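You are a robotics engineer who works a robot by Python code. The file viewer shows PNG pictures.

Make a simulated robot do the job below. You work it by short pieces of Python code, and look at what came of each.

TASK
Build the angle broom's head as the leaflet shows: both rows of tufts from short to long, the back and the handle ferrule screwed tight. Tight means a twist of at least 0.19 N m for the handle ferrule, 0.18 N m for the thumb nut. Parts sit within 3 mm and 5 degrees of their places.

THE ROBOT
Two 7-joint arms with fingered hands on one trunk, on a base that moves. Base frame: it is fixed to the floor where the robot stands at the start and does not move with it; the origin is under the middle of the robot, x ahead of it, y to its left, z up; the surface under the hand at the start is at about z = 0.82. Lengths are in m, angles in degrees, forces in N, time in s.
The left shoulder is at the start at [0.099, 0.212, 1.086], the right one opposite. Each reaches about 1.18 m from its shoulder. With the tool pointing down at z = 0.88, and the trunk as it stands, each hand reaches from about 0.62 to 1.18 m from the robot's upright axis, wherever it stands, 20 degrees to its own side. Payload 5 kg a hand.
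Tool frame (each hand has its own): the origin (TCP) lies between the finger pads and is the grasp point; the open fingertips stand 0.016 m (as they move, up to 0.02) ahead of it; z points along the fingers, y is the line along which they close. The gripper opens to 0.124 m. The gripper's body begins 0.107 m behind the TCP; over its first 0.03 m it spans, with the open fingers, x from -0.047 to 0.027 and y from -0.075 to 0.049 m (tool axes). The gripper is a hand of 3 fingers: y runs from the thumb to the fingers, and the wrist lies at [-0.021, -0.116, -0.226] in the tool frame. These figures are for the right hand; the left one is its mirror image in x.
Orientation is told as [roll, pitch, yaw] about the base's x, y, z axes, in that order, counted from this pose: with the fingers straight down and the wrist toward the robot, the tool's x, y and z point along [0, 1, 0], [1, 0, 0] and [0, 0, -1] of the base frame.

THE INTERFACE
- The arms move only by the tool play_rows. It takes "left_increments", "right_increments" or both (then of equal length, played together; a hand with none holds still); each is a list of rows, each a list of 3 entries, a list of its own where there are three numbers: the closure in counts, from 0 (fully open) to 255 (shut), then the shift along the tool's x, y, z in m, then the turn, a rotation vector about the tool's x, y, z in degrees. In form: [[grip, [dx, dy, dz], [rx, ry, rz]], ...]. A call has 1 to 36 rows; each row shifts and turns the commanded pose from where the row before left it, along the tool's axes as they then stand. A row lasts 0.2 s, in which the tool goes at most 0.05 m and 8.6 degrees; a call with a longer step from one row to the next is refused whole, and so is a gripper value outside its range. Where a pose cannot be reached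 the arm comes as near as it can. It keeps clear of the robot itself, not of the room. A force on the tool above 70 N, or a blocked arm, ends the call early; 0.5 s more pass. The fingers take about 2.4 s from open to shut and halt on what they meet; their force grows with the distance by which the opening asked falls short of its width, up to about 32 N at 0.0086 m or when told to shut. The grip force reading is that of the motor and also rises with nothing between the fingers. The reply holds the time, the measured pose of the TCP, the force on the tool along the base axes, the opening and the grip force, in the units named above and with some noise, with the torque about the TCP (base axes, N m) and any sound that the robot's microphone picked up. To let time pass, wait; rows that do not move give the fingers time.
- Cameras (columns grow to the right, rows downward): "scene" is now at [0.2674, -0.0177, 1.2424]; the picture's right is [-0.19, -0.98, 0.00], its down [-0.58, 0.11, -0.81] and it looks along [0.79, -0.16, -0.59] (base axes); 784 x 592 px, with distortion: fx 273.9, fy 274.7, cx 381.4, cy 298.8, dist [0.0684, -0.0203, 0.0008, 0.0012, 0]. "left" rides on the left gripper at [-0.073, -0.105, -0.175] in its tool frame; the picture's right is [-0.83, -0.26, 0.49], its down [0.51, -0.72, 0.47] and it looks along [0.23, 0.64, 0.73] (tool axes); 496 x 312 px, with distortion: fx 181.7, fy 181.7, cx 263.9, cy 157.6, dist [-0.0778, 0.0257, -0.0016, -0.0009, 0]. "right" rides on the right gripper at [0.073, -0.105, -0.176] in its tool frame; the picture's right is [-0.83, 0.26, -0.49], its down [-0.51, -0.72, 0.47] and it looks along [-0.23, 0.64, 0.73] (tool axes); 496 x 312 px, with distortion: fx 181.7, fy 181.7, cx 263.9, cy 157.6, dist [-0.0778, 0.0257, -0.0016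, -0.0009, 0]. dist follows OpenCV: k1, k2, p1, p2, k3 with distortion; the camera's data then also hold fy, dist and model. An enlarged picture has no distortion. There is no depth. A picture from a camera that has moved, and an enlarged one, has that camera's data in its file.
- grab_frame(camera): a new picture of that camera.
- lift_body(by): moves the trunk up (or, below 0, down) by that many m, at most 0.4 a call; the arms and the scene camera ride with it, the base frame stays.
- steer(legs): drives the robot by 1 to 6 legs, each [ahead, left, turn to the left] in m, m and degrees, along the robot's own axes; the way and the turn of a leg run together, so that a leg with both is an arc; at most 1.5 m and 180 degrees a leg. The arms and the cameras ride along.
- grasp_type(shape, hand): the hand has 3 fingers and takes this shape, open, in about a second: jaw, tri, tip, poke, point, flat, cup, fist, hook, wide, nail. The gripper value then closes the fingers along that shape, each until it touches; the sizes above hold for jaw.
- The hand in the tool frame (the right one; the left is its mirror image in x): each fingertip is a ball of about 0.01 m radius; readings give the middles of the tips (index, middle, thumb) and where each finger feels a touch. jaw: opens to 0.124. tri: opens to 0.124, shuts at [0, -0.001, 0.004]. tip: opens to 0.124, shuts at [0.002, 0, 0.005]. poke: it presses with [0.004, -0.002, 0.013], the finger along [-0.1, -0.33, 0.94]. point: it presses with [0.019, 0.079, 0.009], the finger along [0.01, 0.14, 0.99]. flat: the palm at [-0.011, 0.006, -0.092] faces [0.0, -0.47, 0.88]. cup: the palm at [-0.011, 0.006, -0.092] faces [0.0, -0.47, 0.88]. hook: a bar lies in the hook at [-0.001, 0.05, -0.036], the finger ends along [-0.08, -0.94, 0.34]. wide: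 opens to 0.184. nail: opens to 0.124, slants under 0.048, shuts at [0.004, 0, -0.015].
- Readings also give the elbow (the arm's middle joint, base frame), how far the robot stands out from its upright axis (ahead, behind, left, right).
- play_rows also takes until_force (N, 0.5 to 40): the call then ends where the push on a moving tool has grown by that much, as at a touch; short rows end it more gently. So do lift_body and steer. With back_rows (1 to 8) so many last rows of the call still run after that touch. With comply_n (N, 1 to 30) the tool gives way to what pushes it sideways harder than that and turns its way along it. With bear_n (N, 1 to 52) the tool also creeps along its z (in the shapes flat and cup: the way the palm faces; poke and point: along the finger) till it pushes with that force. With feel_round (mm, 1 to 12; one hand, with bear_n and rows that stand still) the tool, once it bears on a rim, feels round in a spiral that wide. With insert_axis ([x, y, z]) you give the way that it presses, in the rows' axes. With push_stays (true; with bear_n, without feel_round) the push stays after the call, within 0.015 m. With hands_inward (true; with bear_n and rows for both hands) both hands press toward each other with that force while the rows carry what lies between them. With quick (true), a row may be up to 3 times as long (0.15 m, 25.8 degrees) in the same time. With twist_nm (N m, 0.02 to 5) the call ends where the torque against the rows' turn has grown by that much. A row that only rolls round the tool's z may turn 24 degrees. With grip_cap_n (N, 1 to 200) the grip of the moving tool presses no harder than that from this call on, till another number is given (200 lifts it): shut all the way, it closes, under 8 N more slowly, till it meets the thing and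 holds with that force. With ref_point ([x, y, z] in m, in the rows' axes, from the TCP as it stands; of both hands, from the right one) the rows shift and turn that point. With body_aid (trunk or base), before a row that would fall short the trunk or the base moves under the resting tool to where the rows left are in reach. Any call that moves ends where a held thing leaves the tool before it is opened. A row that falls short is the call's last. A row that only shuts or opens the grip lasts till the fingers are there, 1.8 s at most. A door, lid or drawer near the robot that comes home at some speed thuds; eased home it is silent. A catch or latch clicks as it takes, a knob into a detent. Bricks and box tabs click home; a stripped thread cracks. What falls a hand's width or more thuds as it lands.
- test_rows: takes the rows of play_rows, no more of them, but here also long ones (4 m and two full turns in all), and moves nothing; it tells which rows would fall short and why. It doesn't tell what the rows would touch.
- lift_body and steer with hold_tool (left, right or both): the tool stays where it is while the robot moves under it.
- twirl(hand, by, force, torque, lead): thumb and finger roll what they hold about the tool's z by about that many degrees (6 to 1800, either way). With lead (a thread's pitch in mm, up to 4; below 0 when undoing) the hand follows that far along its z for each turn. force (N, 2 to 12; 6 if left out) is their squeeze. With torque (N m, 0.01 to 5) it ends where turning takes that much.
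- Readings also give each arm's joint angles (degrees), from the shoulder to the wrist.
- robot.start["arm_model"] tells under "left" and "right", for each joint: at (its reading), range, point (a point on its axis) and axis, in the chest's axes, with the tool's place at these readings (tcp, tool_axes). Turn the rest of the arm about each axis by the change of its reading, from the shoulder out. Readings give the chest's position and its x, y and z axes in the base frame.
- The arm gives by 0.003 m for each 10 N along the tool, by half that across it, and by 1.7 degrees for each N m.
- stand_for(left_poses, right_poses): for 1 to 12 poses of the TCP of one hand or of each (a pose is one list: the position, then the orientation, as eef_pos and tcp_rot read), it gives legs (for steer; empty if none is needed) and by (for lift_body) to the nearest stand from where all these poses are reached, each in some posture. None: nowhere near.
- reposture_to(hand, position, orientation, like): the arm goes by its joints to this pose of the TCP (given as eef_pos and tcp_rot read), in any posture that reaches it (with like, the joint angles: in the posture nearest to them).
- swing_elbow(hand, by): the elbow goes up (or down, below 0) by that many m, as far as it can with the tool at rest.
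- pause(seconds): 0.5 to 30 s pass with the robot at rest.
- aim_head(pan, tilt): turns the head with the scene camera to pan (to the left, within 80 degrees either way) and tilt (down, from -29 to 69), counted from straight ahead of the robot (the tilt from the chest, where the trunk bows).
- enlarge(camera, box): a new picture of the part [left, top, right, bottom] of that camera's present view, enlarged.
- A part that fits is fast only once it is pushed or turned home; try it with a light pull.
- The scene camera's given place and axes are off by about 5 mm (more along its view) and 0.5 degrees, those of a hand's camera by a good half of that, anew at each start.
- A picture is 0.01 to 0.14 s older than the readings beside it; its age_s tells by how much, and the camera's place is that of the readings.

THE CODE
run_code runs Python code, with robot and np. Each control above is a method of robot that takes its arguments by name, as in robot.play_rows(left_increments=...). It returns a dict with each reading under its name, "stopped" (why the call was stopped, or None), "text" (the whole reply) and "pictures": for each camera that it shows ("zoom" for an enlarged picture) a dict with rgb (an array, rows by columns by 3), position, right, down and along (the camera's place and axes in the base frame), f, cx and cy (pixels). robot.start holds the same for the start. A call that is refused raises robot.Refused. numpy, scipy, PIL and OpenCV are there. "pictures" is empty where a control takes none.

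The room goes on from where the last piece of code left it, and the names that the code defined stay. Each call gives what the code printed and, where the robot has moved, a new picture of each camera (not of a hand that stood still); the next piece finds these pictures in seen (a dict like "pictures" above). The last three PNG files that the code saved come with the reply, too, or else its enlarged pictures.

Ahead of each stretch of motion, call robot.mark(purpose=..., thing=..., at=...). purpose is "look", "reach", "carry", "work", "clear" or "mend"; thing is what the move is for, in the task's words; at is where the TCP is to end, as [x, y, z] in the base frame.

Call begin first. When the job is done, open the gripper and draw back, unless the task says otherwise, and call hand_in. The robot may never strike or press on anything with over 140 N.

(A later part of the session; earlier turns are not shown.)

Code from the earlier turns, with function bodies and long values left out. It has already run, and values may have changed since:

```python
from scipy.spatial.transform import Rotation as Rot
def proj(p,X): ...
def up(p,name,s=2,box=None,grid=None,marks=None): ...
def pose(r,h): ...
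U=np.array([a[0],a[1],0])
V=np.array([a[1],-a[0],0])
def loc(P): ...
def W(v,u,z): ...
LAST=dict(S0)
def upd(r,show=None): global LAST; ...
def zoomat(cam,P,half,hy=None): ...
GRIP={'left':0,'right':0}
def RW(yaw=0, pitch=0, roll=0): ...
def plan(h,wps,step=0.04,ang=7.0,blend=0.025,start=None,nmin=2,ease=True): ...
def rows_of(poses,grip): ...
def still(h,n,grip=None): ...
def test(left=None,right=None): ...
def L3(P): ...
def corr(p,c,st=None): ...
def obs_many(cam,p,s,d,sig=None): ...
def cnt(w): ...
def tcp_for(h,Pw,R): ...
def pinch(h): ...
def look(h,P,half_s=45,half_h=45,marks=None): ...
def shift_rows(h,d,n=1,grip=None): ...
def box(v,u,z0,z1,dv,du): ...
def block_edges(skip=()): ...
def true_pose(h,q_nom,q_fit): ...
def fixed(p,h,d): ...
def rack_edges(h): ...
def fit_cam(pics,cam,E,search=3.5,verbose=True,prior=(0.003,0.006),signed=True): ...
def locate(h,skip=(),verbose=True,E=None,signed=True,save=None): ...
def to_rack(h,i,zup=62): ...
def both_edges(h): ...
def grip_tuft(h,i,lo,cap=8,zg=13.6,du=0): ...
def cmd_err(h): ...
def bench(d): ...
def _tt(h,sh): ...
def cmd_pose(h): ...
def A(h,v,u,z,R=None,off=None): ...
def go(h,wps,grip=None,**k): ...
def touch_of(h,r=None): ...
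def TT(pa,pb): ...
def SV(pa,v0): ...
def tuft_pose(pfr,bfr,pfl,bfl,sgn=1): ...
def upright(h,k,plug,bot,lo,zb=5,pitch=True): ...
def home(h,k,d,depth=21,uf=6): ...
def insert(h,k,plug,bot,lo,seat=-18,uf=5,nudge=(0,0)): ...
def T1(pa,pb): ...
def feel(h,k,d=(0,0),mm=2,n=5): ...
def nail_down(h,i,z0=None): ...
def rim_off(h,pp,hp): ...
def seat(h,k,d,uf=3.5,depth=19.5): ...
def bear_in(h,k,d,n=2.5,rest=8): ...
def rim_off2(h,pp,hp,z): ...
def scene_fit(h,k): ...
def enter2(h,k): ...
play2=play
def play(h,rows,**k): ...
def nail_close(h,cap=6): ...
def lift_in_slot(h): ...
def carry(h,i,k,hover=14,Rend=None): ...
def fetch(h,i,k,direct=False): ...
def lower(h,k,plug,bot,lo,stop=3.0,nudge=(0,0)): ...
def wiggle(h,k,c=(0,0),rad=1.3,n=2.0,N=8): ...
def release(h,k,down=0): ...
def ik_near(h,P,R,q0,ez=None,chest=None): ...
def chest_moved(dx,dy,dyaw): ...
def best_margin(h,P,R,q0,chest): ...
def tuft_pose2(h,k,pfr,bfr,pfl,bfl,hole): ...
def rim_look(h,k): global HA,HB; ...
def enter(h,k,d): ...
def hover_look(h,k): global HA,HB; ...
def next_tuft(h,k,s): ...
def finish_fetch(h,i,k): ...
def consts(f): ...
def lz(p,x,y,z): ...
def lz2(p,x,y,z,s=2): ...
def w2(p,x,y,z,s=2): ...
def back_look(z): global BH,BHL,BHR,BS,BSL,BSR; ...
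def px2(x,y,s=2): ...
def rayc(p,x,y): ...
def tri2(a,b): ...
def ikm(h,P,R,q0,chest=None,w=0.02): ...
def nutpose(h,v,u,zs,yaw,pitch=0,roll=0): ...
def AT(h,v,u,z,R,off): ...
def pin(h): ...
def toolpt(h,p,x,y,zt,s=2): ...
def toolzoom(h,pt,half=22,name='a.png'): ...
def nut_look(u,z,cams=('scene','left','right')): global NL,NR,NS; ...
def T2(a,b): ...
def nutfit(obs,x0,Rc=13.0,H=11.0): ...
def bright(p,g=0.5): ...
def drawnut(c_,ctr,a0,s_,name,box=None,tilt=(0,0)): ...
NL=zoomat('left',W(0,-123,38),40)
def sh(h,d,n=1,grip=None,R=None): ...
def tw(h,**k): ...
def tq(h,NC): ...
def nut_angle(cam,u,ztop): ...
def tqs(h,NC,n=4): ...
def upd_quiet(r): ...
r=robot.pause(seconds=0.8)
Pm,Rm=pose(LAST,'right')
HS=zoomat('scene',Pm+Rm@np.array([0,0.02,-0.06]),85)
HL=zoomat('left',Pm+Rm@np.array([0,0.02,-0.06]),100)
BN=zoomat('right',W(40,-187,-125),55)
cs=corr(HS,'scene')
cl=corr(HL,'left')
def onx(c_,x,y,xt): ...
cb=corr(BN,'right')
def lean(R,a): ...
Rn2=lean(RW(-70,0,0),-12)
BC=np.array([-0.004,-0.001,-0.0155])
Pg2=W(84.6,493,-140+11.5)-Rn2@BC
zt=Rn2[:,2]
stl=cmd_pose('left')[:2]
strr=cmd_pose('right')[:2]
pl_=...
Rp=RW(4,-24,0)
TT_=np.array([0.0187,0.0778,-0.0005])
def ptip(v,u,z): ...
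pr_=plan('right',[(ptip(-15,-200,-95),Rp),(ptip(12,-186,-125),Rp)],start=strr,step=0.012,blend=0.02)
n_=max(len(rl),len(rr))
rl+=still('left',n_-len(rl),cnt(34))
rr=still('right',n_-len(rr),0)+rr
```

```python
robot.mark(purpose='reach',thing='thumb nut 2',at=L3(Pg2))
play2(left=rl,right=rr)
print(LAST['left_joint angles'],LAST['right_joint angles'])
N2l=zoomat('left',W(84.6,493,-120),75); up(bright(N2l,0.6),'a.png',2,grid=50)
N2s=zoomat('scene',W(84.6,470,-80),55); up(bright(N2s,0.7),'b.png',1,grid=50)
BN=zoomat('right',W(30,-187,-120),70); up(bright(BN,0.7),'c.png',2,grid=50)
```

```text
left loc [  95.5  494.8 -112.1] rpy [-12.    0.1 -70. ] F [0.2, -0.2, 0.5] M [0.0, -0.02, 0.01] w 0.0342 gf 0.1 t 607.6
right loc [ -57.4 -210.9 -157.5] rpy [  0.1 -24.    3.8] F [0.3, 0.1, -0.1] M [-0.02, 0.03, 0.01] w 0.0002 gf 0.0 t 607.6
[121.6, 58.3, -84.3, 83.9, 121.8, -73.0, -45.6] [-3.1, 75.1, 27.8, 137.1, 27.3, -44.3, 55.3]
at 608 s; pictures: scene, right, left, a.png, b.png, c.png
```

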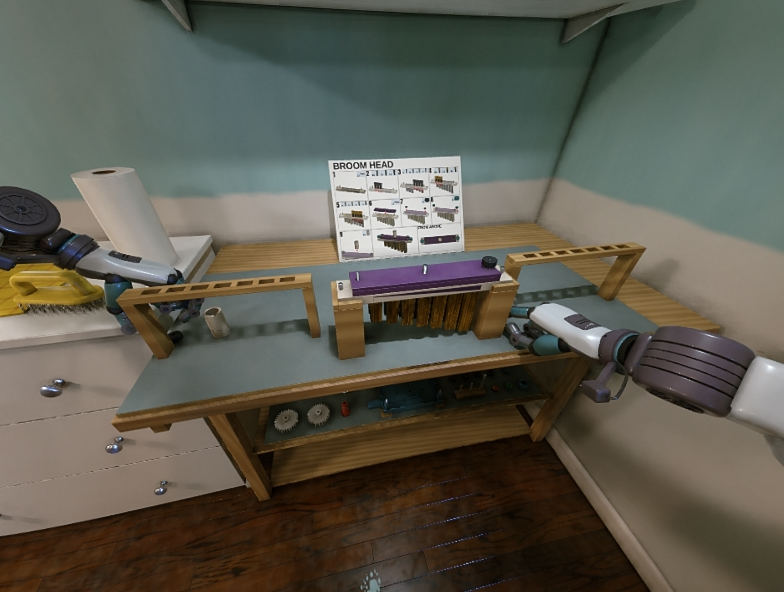

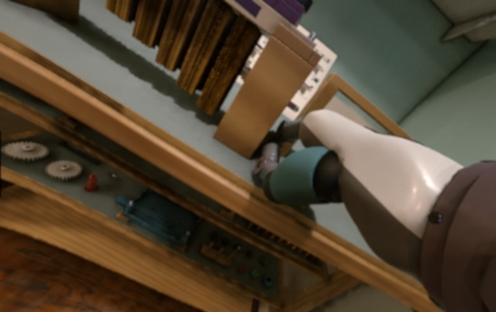

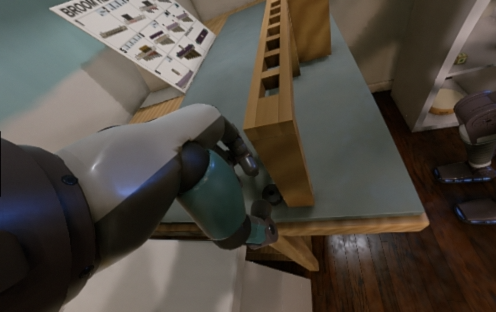

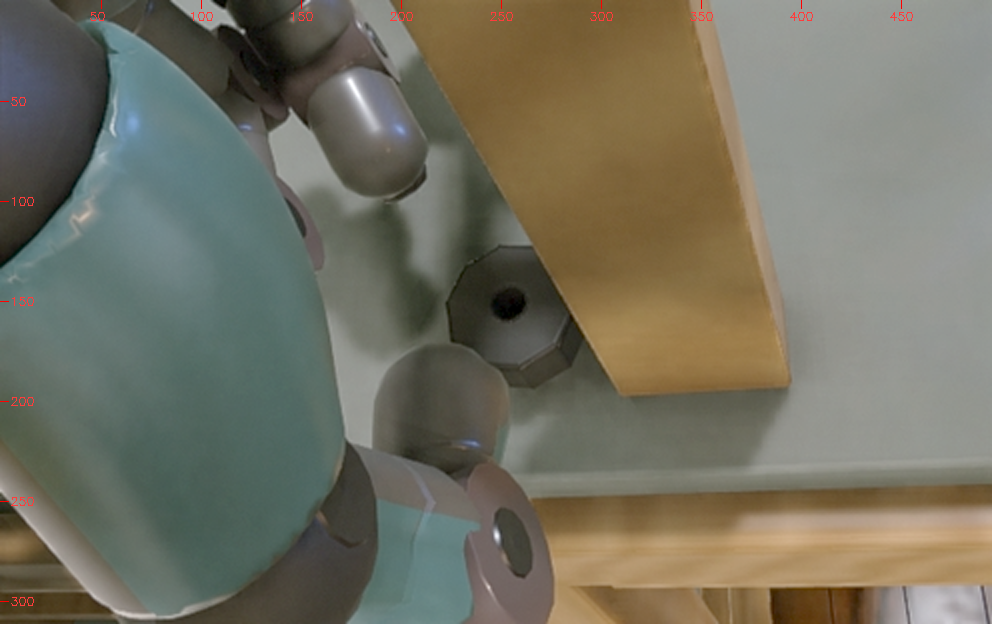

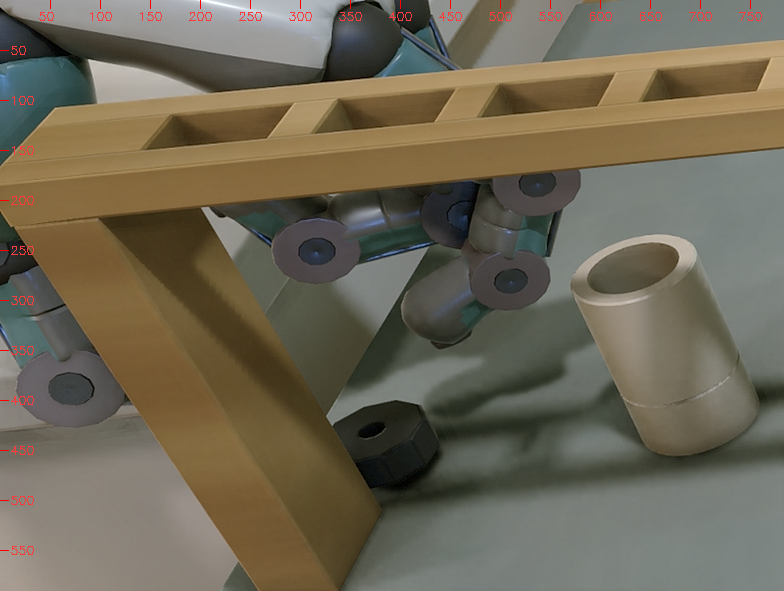

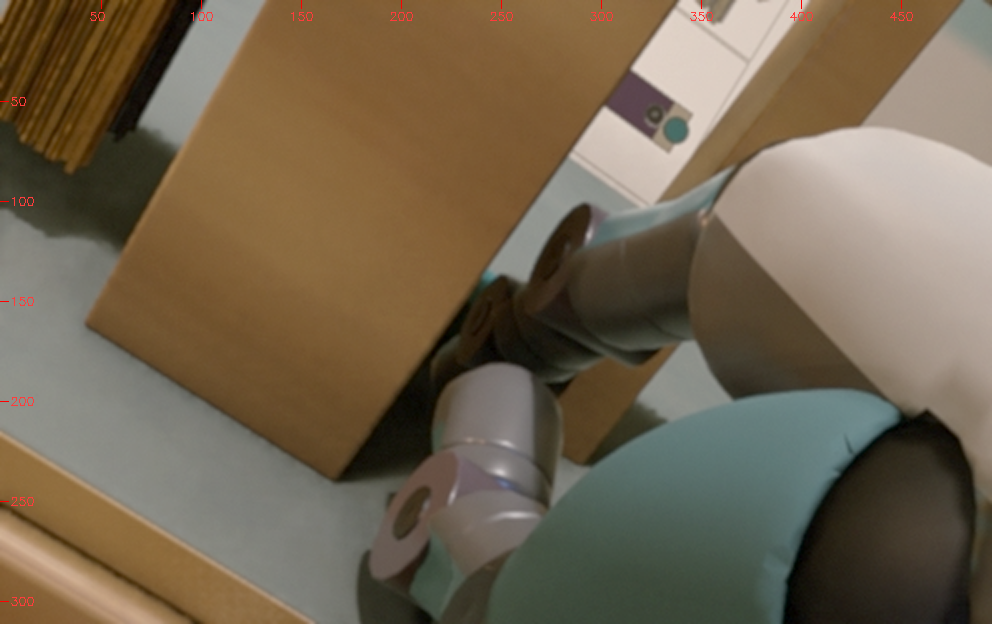

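```python
h='left'
cl=corr(N2l,'left'); cs=corr(N2s,'scene')
print('nut',lz2(cl,508,303,-126),lz(cs,371,430,-126),T2(rayc(cs,371,430),rayc(cl,*px2(508,303))))
print('leg',lz2(cl,620,396,-140),lz2(cl,790,386,-140),lz(cs,381,510,-140))
c0=lz2(cl,508,303,-126)
for xy in ((498,246),(465,266),(447,302),(451,340),(521,366),(555,345),(571,312)):
    d_=lz2(cl,*xy,-126)-c0; print(np.round(np.hypot(d_[0],d_[1]),1),np.round(np.degrees(np.arctan2(d_[1],d_[0]))%36,1),end=' | ')
Pm,Rm=pose(LAST,h)
print()
for nm,t in dict(iPIP=(-0.017,0.062,-0.046),iDIP=(-0.016,0.045,-0.021),tIP=(-0.011,-0.053,-0.021),itip=LAST['left_fingertips'][0]).items():
    print(nm,np.round(proj(cs,Pm+Rm@np.array(t))),np.round(loc(Pm+Rm@np.array(t))))
print('ferrule',lz(cs,634,270,-81),lz(cs,702,425,-140))
cb=corr(BN,'right'); print('jig foot',lz2(cb,337,481,-140),lz2(cb,86,324,-140),'rack foot',lz2(cb,583,465,-140))
Pm,Rm=pose(LAST,'right'); print('tip',loc(Pm+Rm@TT_))
```

```text
nut [  84.9  489.5 -126. ] [  85.4  493.2 -126. ] [  83.46  491.18 -123.64    1.58]
leg [  66.   504.1 -140. ] [  34.2  504.  -140. ] [  66.3  489.3 -140. ]
13.0 29.6 | 12.9 28.6 | 12.8 30.2 | 13.2 31.0 | 13.4 31.4 | 13.4 27.9 | 12.9 23.0 | 
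iPIP [[540. 182.]] [110. 434. -64.]
iDIP [[506. 277.]] [100. 449. -88.]
tIP [[ 89. 388.]] [ 71. 542. -89.]
itip [[448. 303.]] [104. 469. -98.]
ferrule [ 86.9 408.7 -81. ] [  86.6  409.1 -140. ]
jig foot [ -34.1 -171.2 -140. ] [ -34.8 -121.5 -140. ] rack foot [  38.2 -224.7 -140. ]
tip [  12.0718 -187.5663 -125.348 ]
at 608 s; pictures: none, as the robot has not moved
```

```python
Pg2=W(85.3,490.5,-128.5)-Rn2@BC
st=cmd_pose(h)[:2]
play(h,rows_of(plan(h,[(Pg2-zt*0.007,Rn2)],start=st,step=0.012),GRIP[h]))
Pm,Rm=pose(LAST,h); e=Rn2.T@(Pg2-Pm); print(e*1000)
play(h,[[GRIP[h],[float(np.clip(e[0]*0.7,-.002,.002)),float(np.clip(e[1]*0.7,-.002,.002)),0.002],[0,0,0]]]+[[GRIP[h],[0,0,0.002],[0,0,0]]]*6,until_force=2)
c=toolzoom(h,(-0.0038,0,-0.017),50,'a.png'); up(bright(c,0.6),'a.png',2,grid=50)
N2s=zoomat('scene',W(84.6,470,-90),45); up(bright(N2s,0.7),'b.png',1,grid=50)
```

```text
left loc [  87.   490.6 -138.1] rpy [-12.    0.1 -70. ] F [-1.5, -0.8, -0.4] M [0.0, 0.02, 0.01] w 0.0342 gf 0.2 t 608.8
[0.4132 0.4843 6.4697]
left loc [  86.4  487.7 -144. ] rpy [-11.9   0.1 -70. ] F [0.6, -0.3, 0.9] M [0.02, -0.02, 0.0] w 0.0343 gf 0.0 t 610.4
STOPPED: stopped in row 5 (left hand): the force on the tool changed by as much as was asked; the commanded pose now lies on the row's line, as far along as the tool got
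at 610 s; pictures: scene, left, a.png, b.png
```

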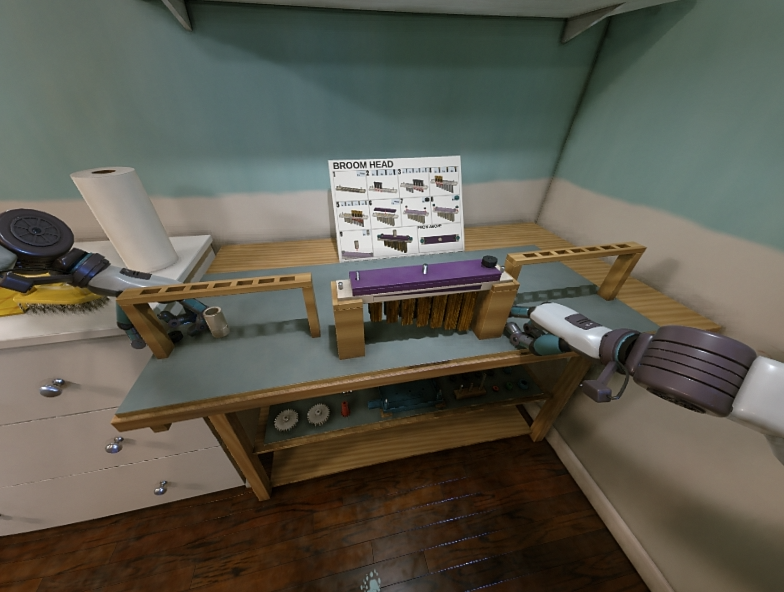

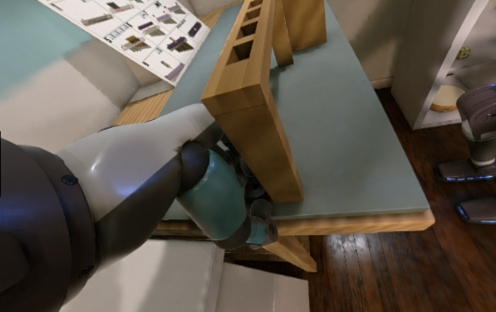

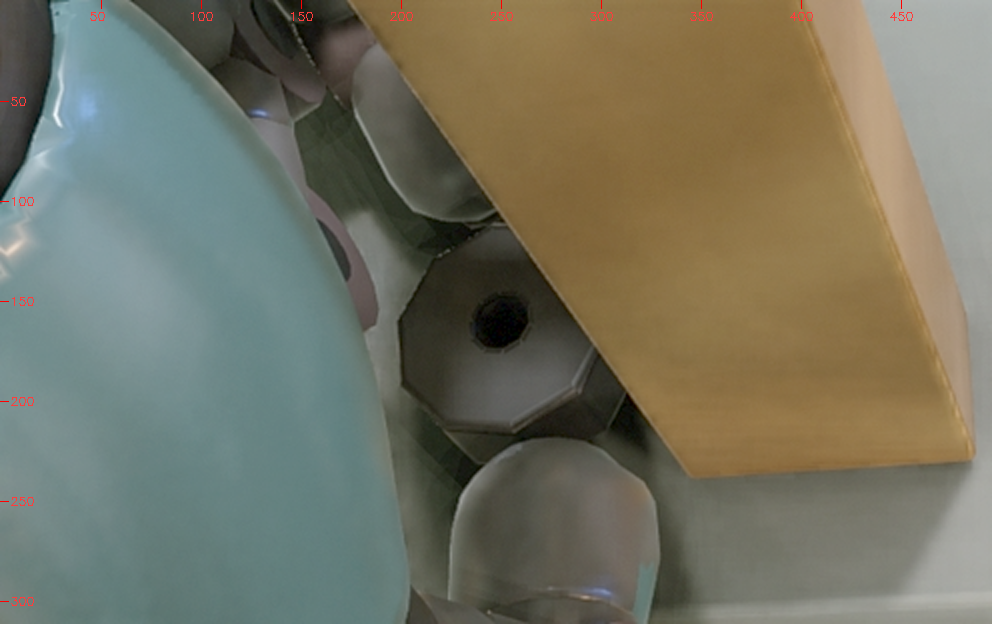

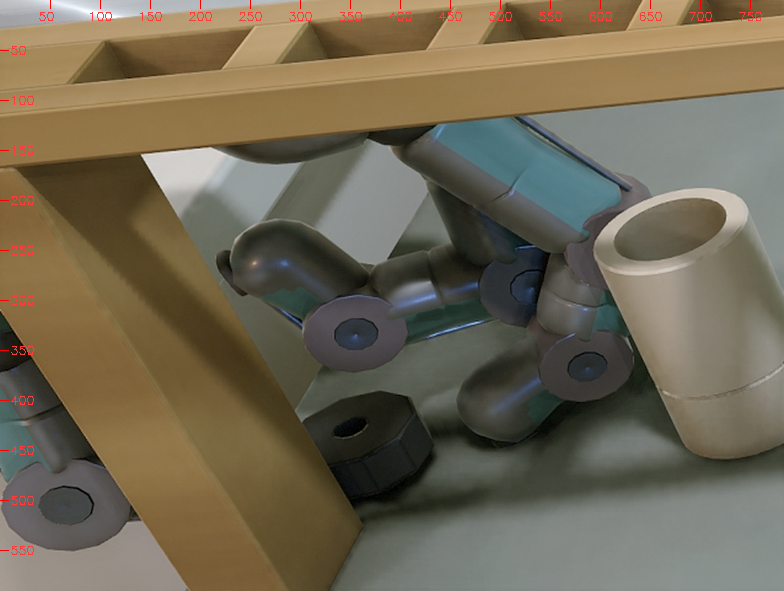

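```python
play(h,still(h,4,255),bear_n=2,grip_cap_n=6)
print(LAST['left_fingertips'])
if 0.017<LAST['left_grip_width']<0.028:
    robot.mark(purpose='carry',thing='thumb nut 2',at=L3(W(4,122,28)))
    play(h,sh(h,(2.5,1,7),1)+sh(h,(4,1.5,10),1)+sh(h,(7,2,20),1))
    print(LAST['left_fingertips'])
c=toolzoom(h,(-0.0038,0,-0.017),50,'a.png'); up(bright(c,0.6),'a.png',2,grid=50)
N2s=zoomat('scene',W(84.6,470,-90),45); up(bright(N2s,0.7),'b.png',1,grid=50)
```

```text
left loc [  85.6  488.4 -143.9] rpy [-11.9   0.1 -70. ] F [-0.4, 1.3, 3.4] M [0.0, -0.02, 0.01] w 0.0209 gf 6.1 t 612.1
  > left_mean force: [-0.1, 0.58, 2.01]
  > left_touch: [[-0.0031, 0.0129, -0.0136], -, [-0.0036, -0.0145, -0.0147]]
[[-0.005, 0.0196, -0.0145], [0.0133, -0.0052, -0.0667], [-0.0033, -0.022, -0.0168]]
left loc [ 100.7  492.9 -107.1] rpy [-12.    0.1 -70. ] F [0.7, -0.3, -0.3] M [-0.02, 0.04, 0.03] w 0.0202 gf 2.9 t 613.2
  > left_touch: [[-0.0036, 0.012, -0.0142], -, [-0.0055, -0.0142, -0.0156]]
[[-0.0051, 0.0182, -0.0146], [0.0133, -0.0037, -0.0664], [-0.0027, -0.0228, -0.0162]]
at 613 s; pictures: scene, left, a.png, b.png
```

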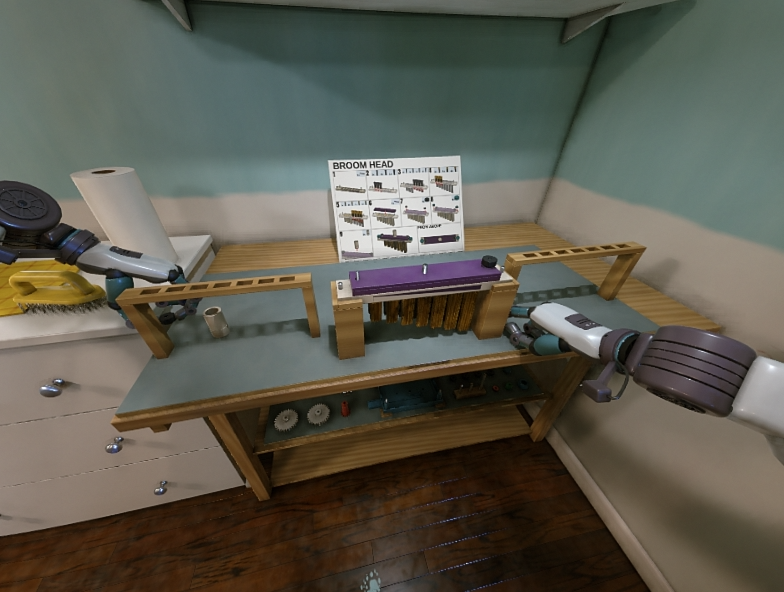

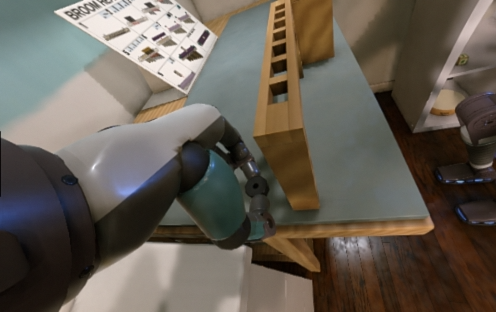

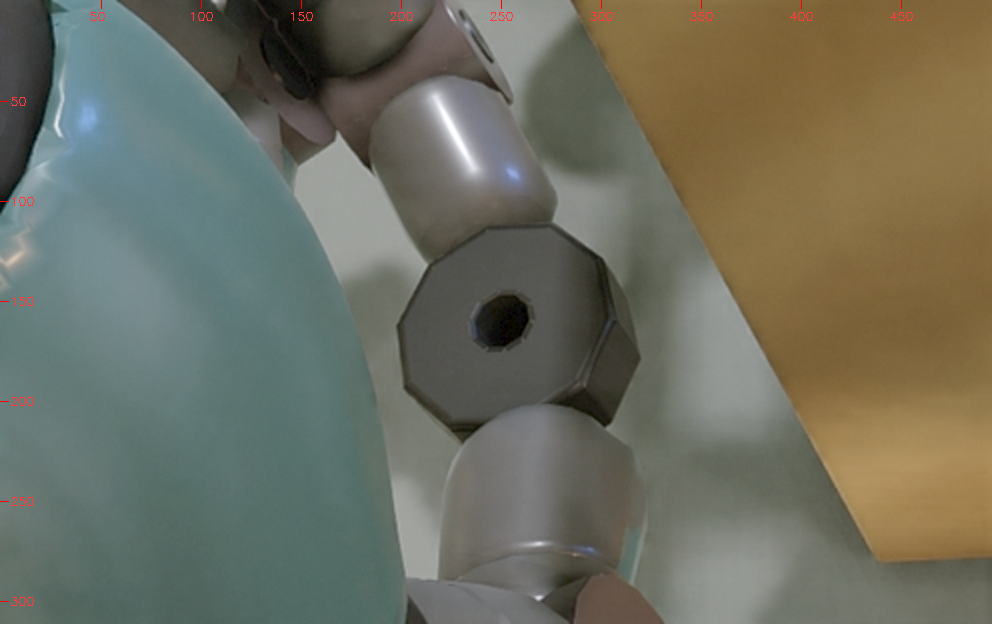

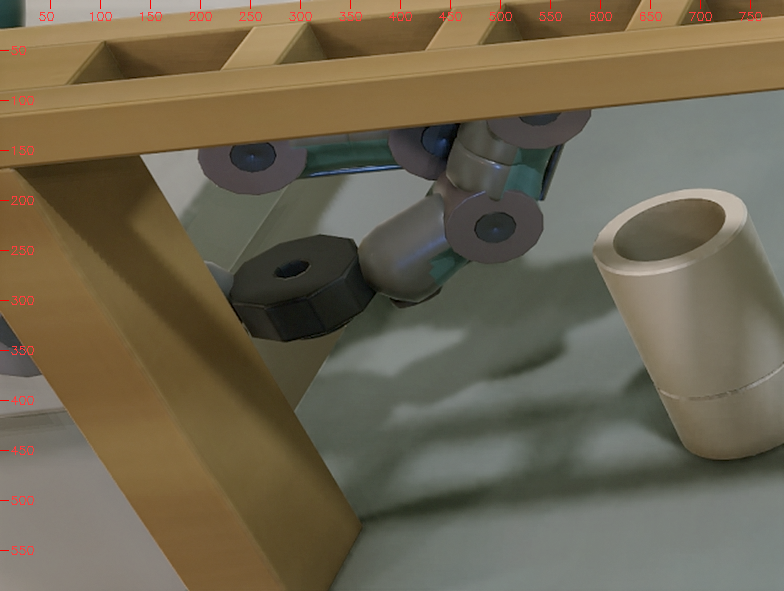

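```python
Rl=lean(RW(-85,0,0),-12)
NCt=np.array([-0.0044,-0.0013,-0.0150])   # nut axis point at the pinch height, tool frame
st=cmd_pose(h)[:2]
Pt=W(0.3,121.6,31.2+8+10.5)-Rl@NCt
poses=plan(h,[(W(130,500,45),Rn2),(W(20,160,60),Rl),(Pt,Rl)],start=st,step=0.035,blend=0.035)
for p_,r_ in poses: print(np.round(loc(p_)),end=' ')
rows=rows_of(poses,255)+still(h,1,255)
print(test(left=rows))
play(h,rows)
print(LAST['left_joint angles'])
nut_look(122,38,('scene','left'))
up(bright(NS,0.6),'a.png',1,grid=50); up(bright(NL,0.6),'b.png',2,grid=50)
```

```text
[ 100.  494. -108.] [102. 494. -95.] [109. 496. -62.] [115. 497. -30.] [122. 498.   3.] [126. 493.  35.] [118. 463.  47.] [108. 432.  48.] [ 98. 400.  49.] [ 87. 368.  51.] [ 77. 336.  52.] [ 67. 304.  54.] [ 56. 272.  55.] [ 46. 241.  56.] [ 36. 209.  58.] [ 25. 177.  58.] [ 14. 147.  51.] [  5. 128.  39.] [  2. 120.  34.] every row is in reach
left fingertips at the last pose, as now bent (base frame): [[0.552, -0.015, 1.02], [0.581, 0.006, 1.067], [0.556, 0.026, 1.021]]
left loc [  1.9 121.7  36.4] rpy [-12.2   0.1 -84.9] F [0.1, 0.0, -0.6] M [0.0, -0.02, -0.01] w 0.0202 gf 3.2 t 617.3
  > left_touch: [[-0.0026, 0.0127, -0.0151], -, [-0.0053, -0.0139, -0.0169]]
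[134.1, 32.2, -83.4, 96.1, 120.6, -68.7, -18.4]
at 617 s; pictures: scene, left, a.png, b.png
```

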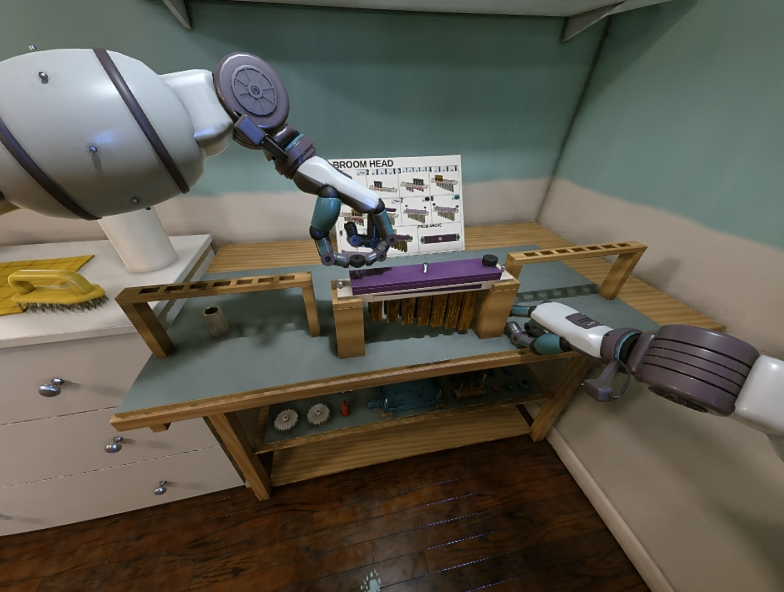

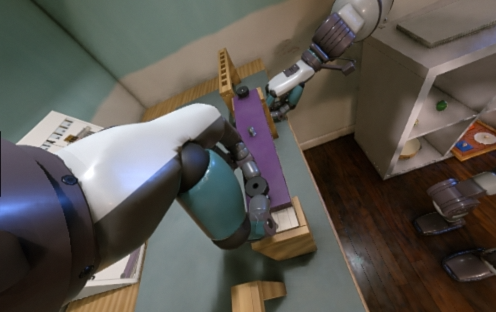

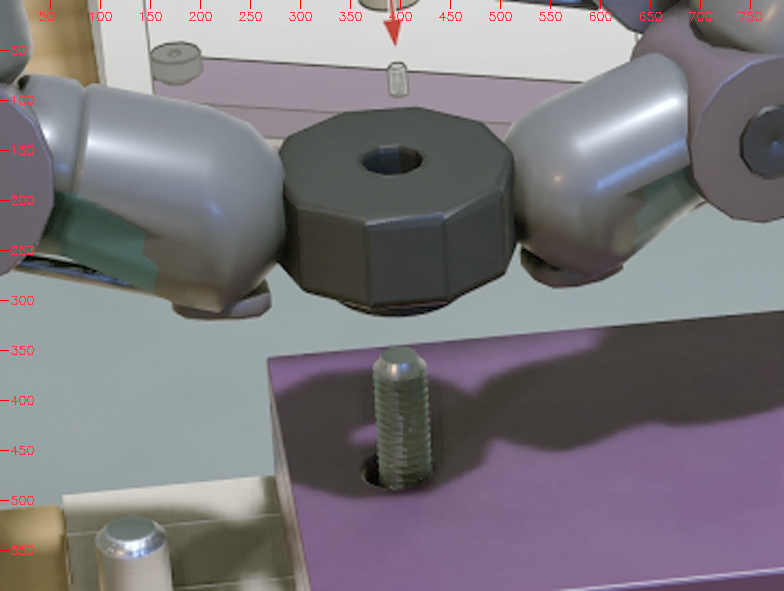

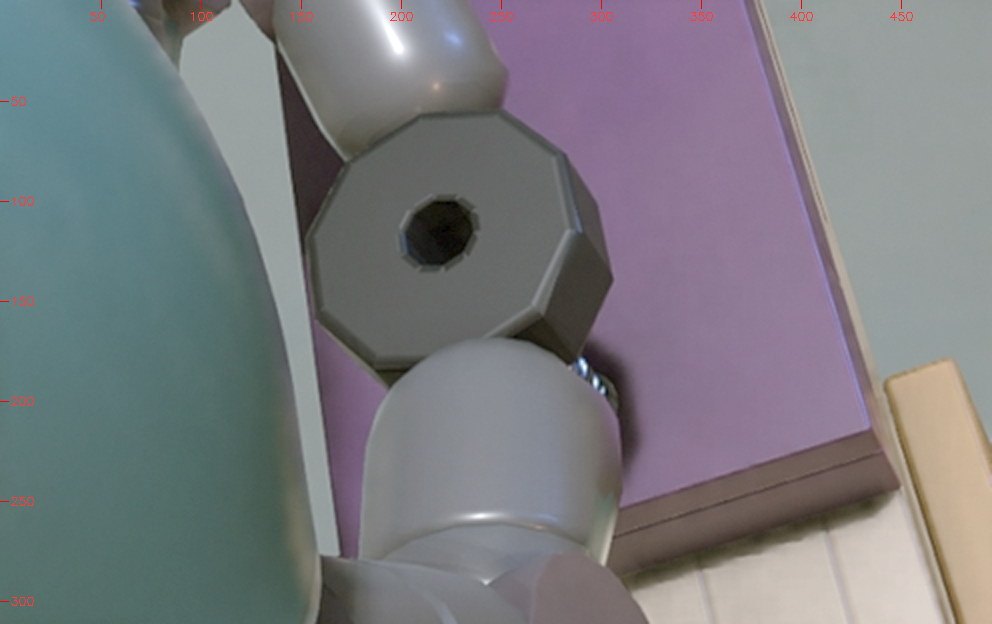

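```python
S2=zoomat('scene',W(-20,130,14),18); up(bright(S2,0.7),'a.png',1,grid=50)
cs=corr(NS,'scene'); cl=corr(NL,'left'); c2=corr(S2,'scene')
print('corner left cam',lz2(cl,872,428,16),lz2(cl,899,488,0),'far edge',lz2(cl,339,555,16),lz2(cl,276,45,16),'near edge',lz2(cl,743,0,16))
print('scene far-left',lz(cs,268,357,16),'stud',lz(cs,400,354,30.8),'peg',lz(cs,131,529,12.5),'near edge',lz(cs,784,570,16))
print(T2(rayc(cs,391,160),rayc(cl,*px2(439,233))))
obs=[(cs,1,None,0,(391,160)),(cl,2,None,0,(439,233)),(cs,1,0,0,(366,221)),(cs,1,1,0,(444,215)),(cs,1,0,10.5,(369,305)),(cs,1,1,10.5,(447,300)),(cs,1,2,0,(500,188)),(cs,1,-1,0,(300,208)),(cl,2,0,0,(577,232)),(cl,2,0,10.5,(612,279)),(cl,2,-1,0,(540,314)),(cl,2,1,0,(563,154)),(cl,2,2,0,(500,110))]
x,e=nutfit(obs,np.r_[0,122,54,0,0,170]); print(np.round(x,1),e)
```

```text
corner left cam [-29.1 135.1  16. ] [-28.6 135.2   0. ] far edge [ 27.4 130.5  16. ] [26.7 64.8 16. ] near edge [-29.3  81.5  16. ]
scene far-left [ 29.2 134.7  16. ] stud [  1.6 121.8  30.8] peg [  0.2 153.1  12.5] near edge [-26.8  84.1  16. ]
[  0.13 122.01  55.36   0.51]
[ -0.  122.   55.3  -1.1  -1.  161. ] 0.5154754475004408
at 617 s; pictures: a.png
```

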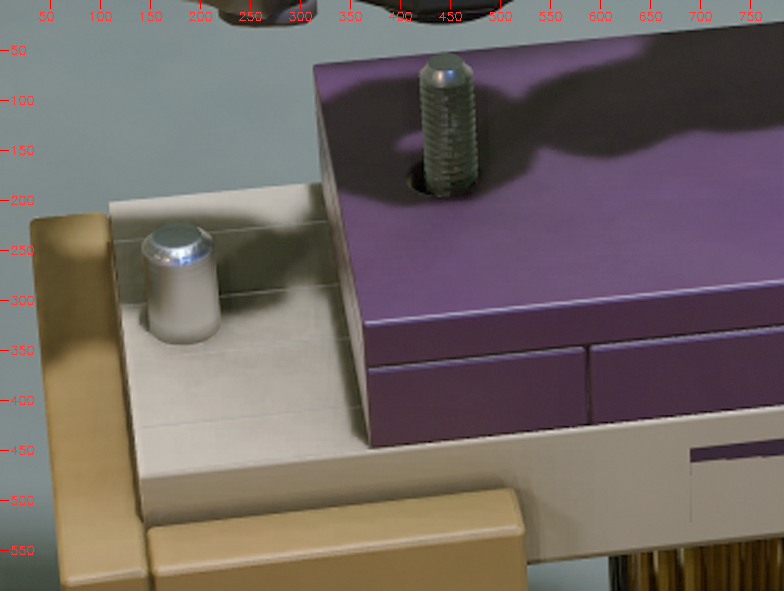

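```python
def shifted(c_,d):
    q=dict(c_); q['position']=np.array(c_['position'])+(d[0]*V+d[1]*U+np.array([0,0,d[2]]))/1000; return q
cA=lz(c2,365,322,16); print(cA, lz(c2,446,61,31.2), lz(c2,443,178,16))
dl=cA-lz2(cl,872,428,16); print(dl)
cl2=shifted(cl,dl)
hole2=T2(rayc(cs,391,160),rayc(cl2,*px2(439,233))); stud2=lz(cs,400,354,31.2); print(hole2,stud2,hole2[:3]-stud2)
```

```text
[-26.2 134.7  16. ] [  0.9 121.9  31.2] [  1.2 122.9  16. ]
[ 2.9 -0.4  0. ]
[  3.21 121.34  54.06   0.44] [  1.  121.9  31.2] [ 2.21 -0.56 22.86]
at 617 s; pictures: none, as the robot has not moved
```

```python
play(h,sh(h,(-2.0,0.5,-6.5),2)+still(h,1))
nut_look(122,30,('scene','left'))
NS=zoomat('scene',W(-8,124,30),24)
up(bright(NS,0.6),'a.png',1,grid=50); up(bright(NL,0.6),'b.png',2,grid=50)
```

```text
left loc [ -0.2 121.6  28.4] rpy [-12.2   0.1 -84.9] F [0.4, -0.6, -0.3] M [0.01, 0.0, 0.02] w 0.0202 gf 2.8 t 618.1
  > left_touch: [[-0.0028, 0.0118, -0.0146], -, [-0.0052, -0.0139, -0.0155]]
at 618 s; pictures: scene, left, a.png, b.png
```

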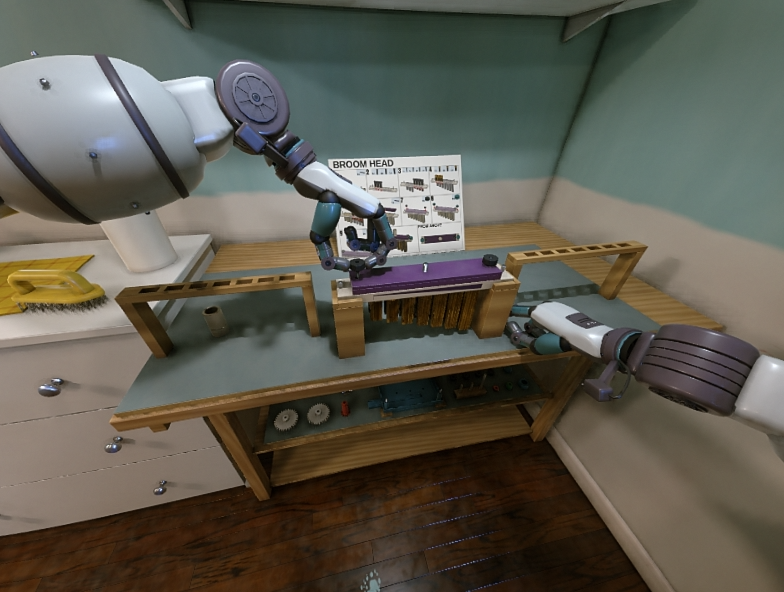

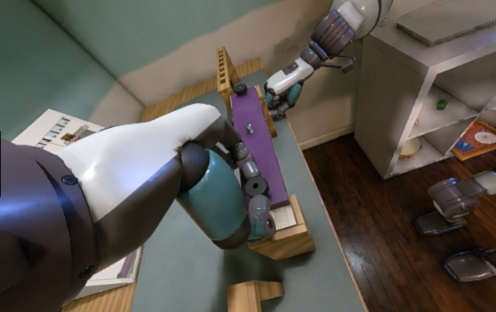

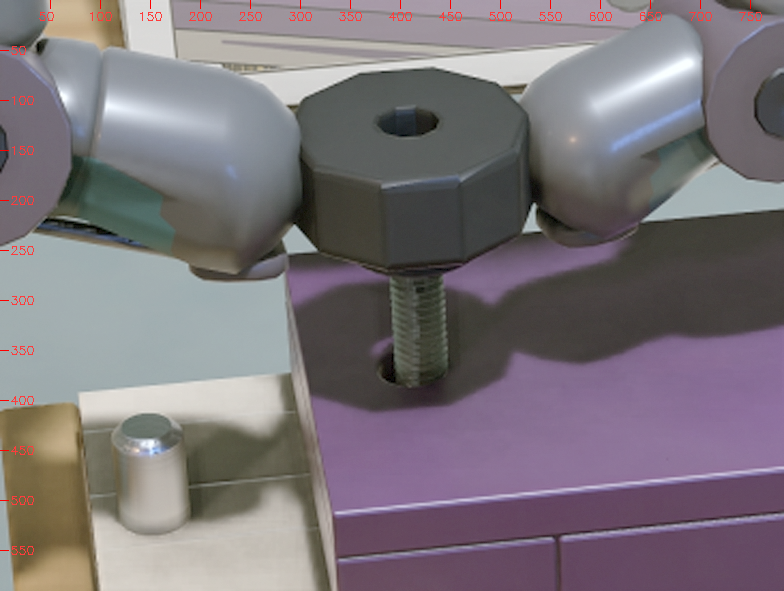

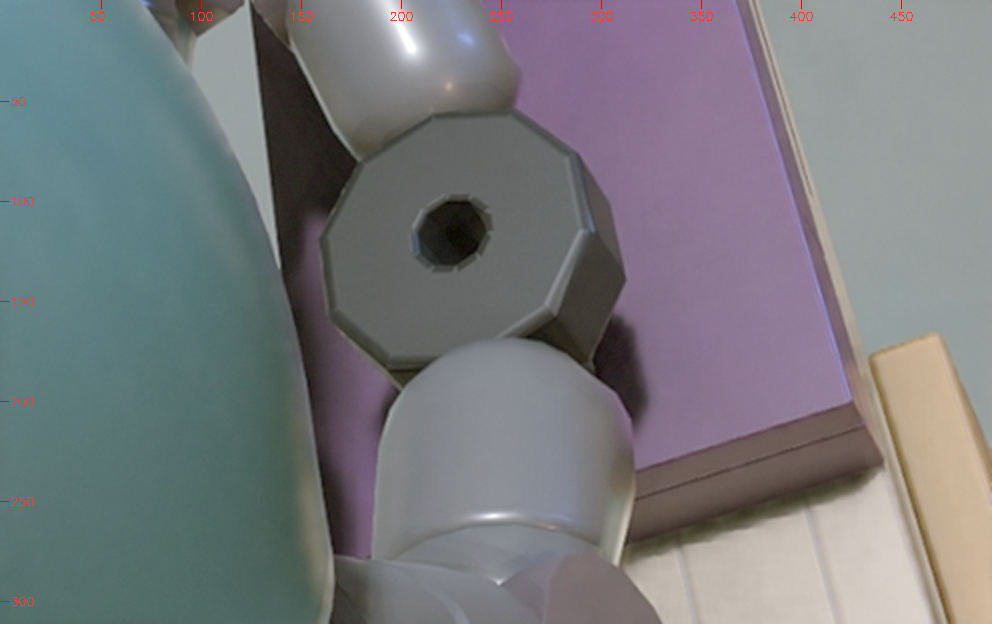

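```python
cs=corr(NS,'scene'); cl=corr(NL,'left')
cA2=lz(cs,334,513,16); dl=cA2-lz2(cl,853,400,16); print(cA2,dl)
hole2=T2(rayc(cs,406,123),rayc(shifted(cl,dl),*px2(452,233))); dd=hole2[:3]-(stud2+cA2-cA); print(dd)
if abs(dd[0])<1.6 and abs(dd[1])<1.6:
    play(h,sh(h,(-dd[0]*0.8,-dd[1]*0.8,-1.0),1)+sh(h,(0,0,-8),5),until_force=1.5)
    NS=zoomat('scene',W(-8,124,30),24); NL=zoomat('left',W(0,122,30),40)
    up(bright(NS,0.6),'a.png',1,grid=50); up(bright(NL,0.6),'b.png',2,grid=50)
```

```text
[-26.3 134.8  16. ] [2.4 0.2 0. ]
[ 0.53  0.02 15.84]
left loc [  0.7 120.5  24.9] rpy [-12.2   0.1 -84.9] F [1.1, 1.1, -0.2] M [-0.02, 0.03, 0.01] w 0.0204 gf 2.8 t 619.4
STOPPED: stopped in row 4 (left hand): the force on the tool changed by as much as was asked; the commanded pose now lies on the row's line, as far along as the tool got
  > left_touch: [[-0.0029, 0.0114, -0.0147], -, [-0.0053, -0.0138, -0.0161]]
at 619 s; pictures: scene, left, a.png, b.png
```

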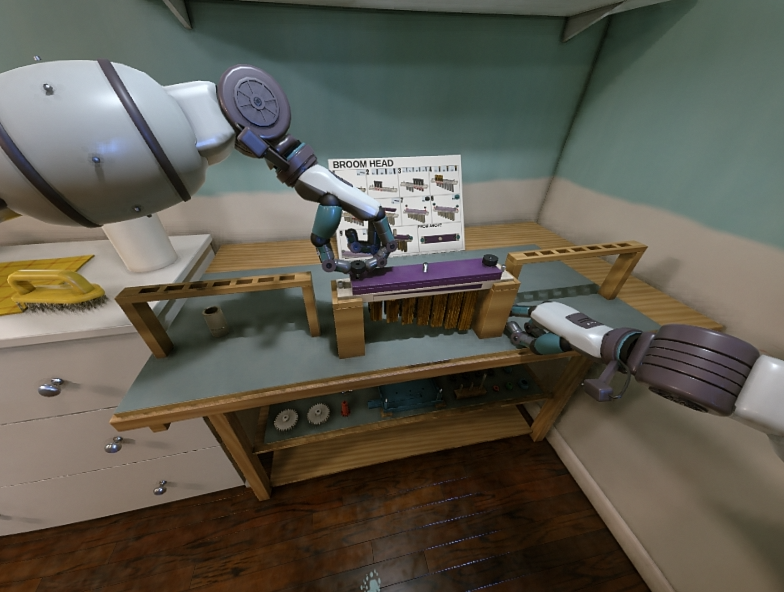

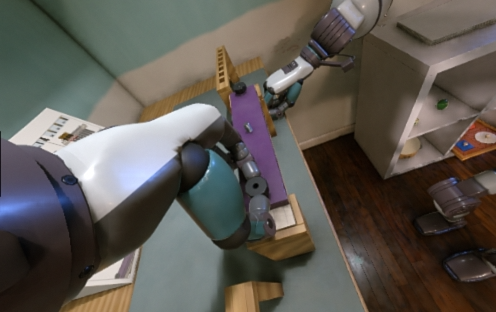

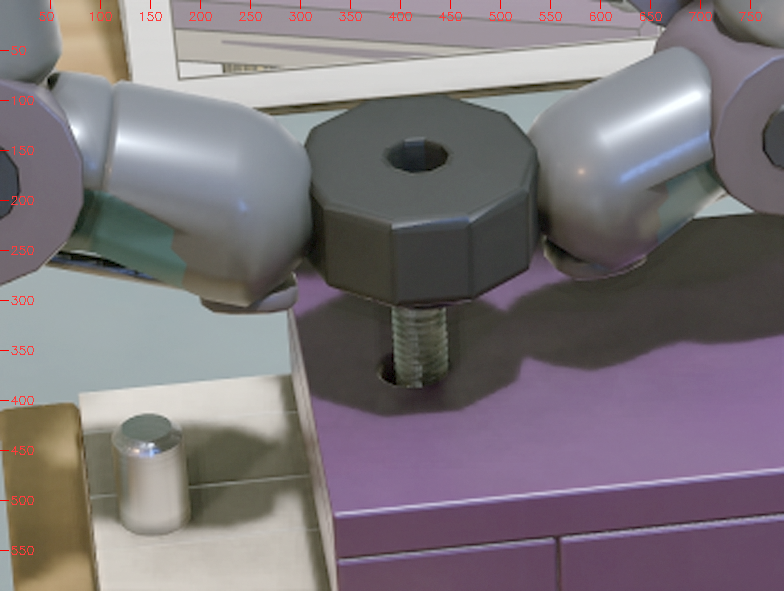

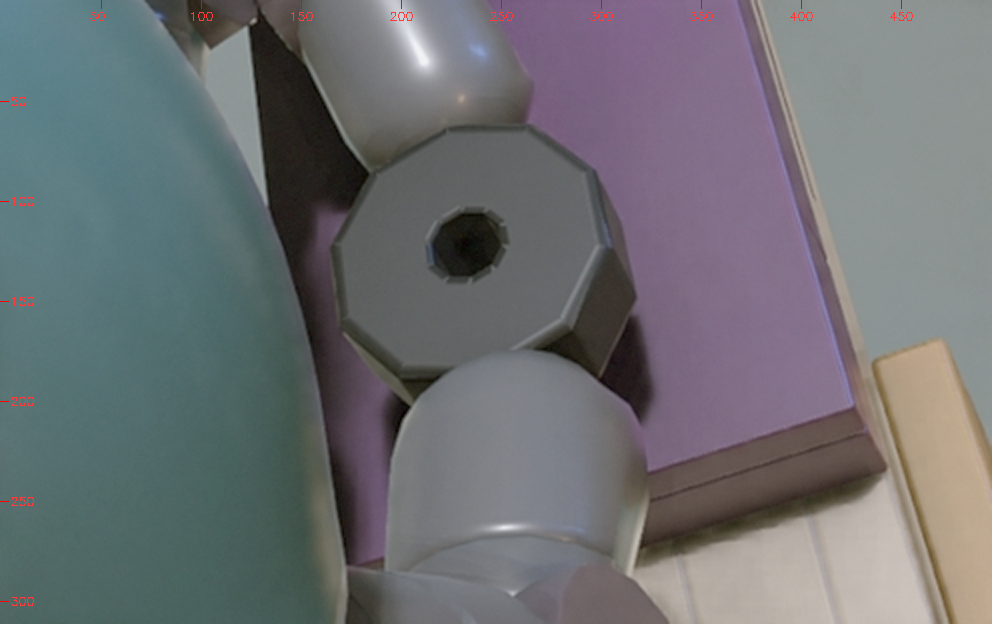

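```python
cs=corr(NS,'scene'); cl=corr(NL,'left')
cA2=lz(cs,334,513,16); dl=cA2-lz2(cl,855,405,16); print(cA2,dl)
cl2=shifted(cl,dl)
hole2=T2(rayc(cs,416,156),rayc(cl2,*px2(467,244))); dd=hole2[:3]-(stud2+cA2-cA); print(dd)
obs=[(cs,1,None,0,(416,156)),(cl2,2,None,0,(467,244)),(cs,1,0,0,(393,225)),(cs,1,1,0,(469,218)),(cs,1,0,10.5,(396,306)),(cs,1,1,10.5,(472,299)),(cs,1,2,0,(524,187)),(cs,1,-1,0,(326,208)),(cl2,2,0,0,(608,247)),(cl2,2,0,10.5,(636,296)),(cl2,2,-1,0,(569,323)),(cl2,2,1,0,(594,170)),(cl2,2,2,0,(529,125))]
x,e=nutfit(obs,np.r_[hole2[:3],0,0,161]); print(np.round(x,1),e)
```

```text
[-26.4 134.7  16. ] [ 1.8 -0.1  0. ]
[-0.08 -0.74 12.07]
[  0.5 121.2  43.1  -0.6  -4.4 161.5] 0.2750829619932449
at 619 s; pictures: none, as the robot has not moved
```

```python
robot.mark(purpose='work',thing='thumb nut 2',at=L3(W(4,121,12)))
Pm,Rm=pose(LAST,h); ax=[float(x) for x in Rm.T@np.array([0,0,-1.])]
play(h,sh(h,(0.6,0.8,0),1)+still(h,9),bear_n=2.2,insert_axis=ax)
NS=zoomat('scene',W(-8,124,30),24); NL=zoomat('left',W(0,122,30),40)
up(bright(NS,0.6),'a.png',1,grid=50); up(bright(NL,0.6),'b.png',2,grid=50)
```

```text
left loc [  0.7 121.7  17.6] rpy [-12.2   0.1 -84.9] F [0.2, 0.3, 0.8] M [-0.03, 0.01, 0.0] w 0.0203 gf 3.0 t 621.6
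  > left_mean force: [0.22, 0.29, -0.05]
  > left_touch: [[-0.0042, 0.0114, -0.0148], -, [-0.0047, -0.0133, -0.0152]]
at 622 s; pictures: scene, left, a.png, b.png
```

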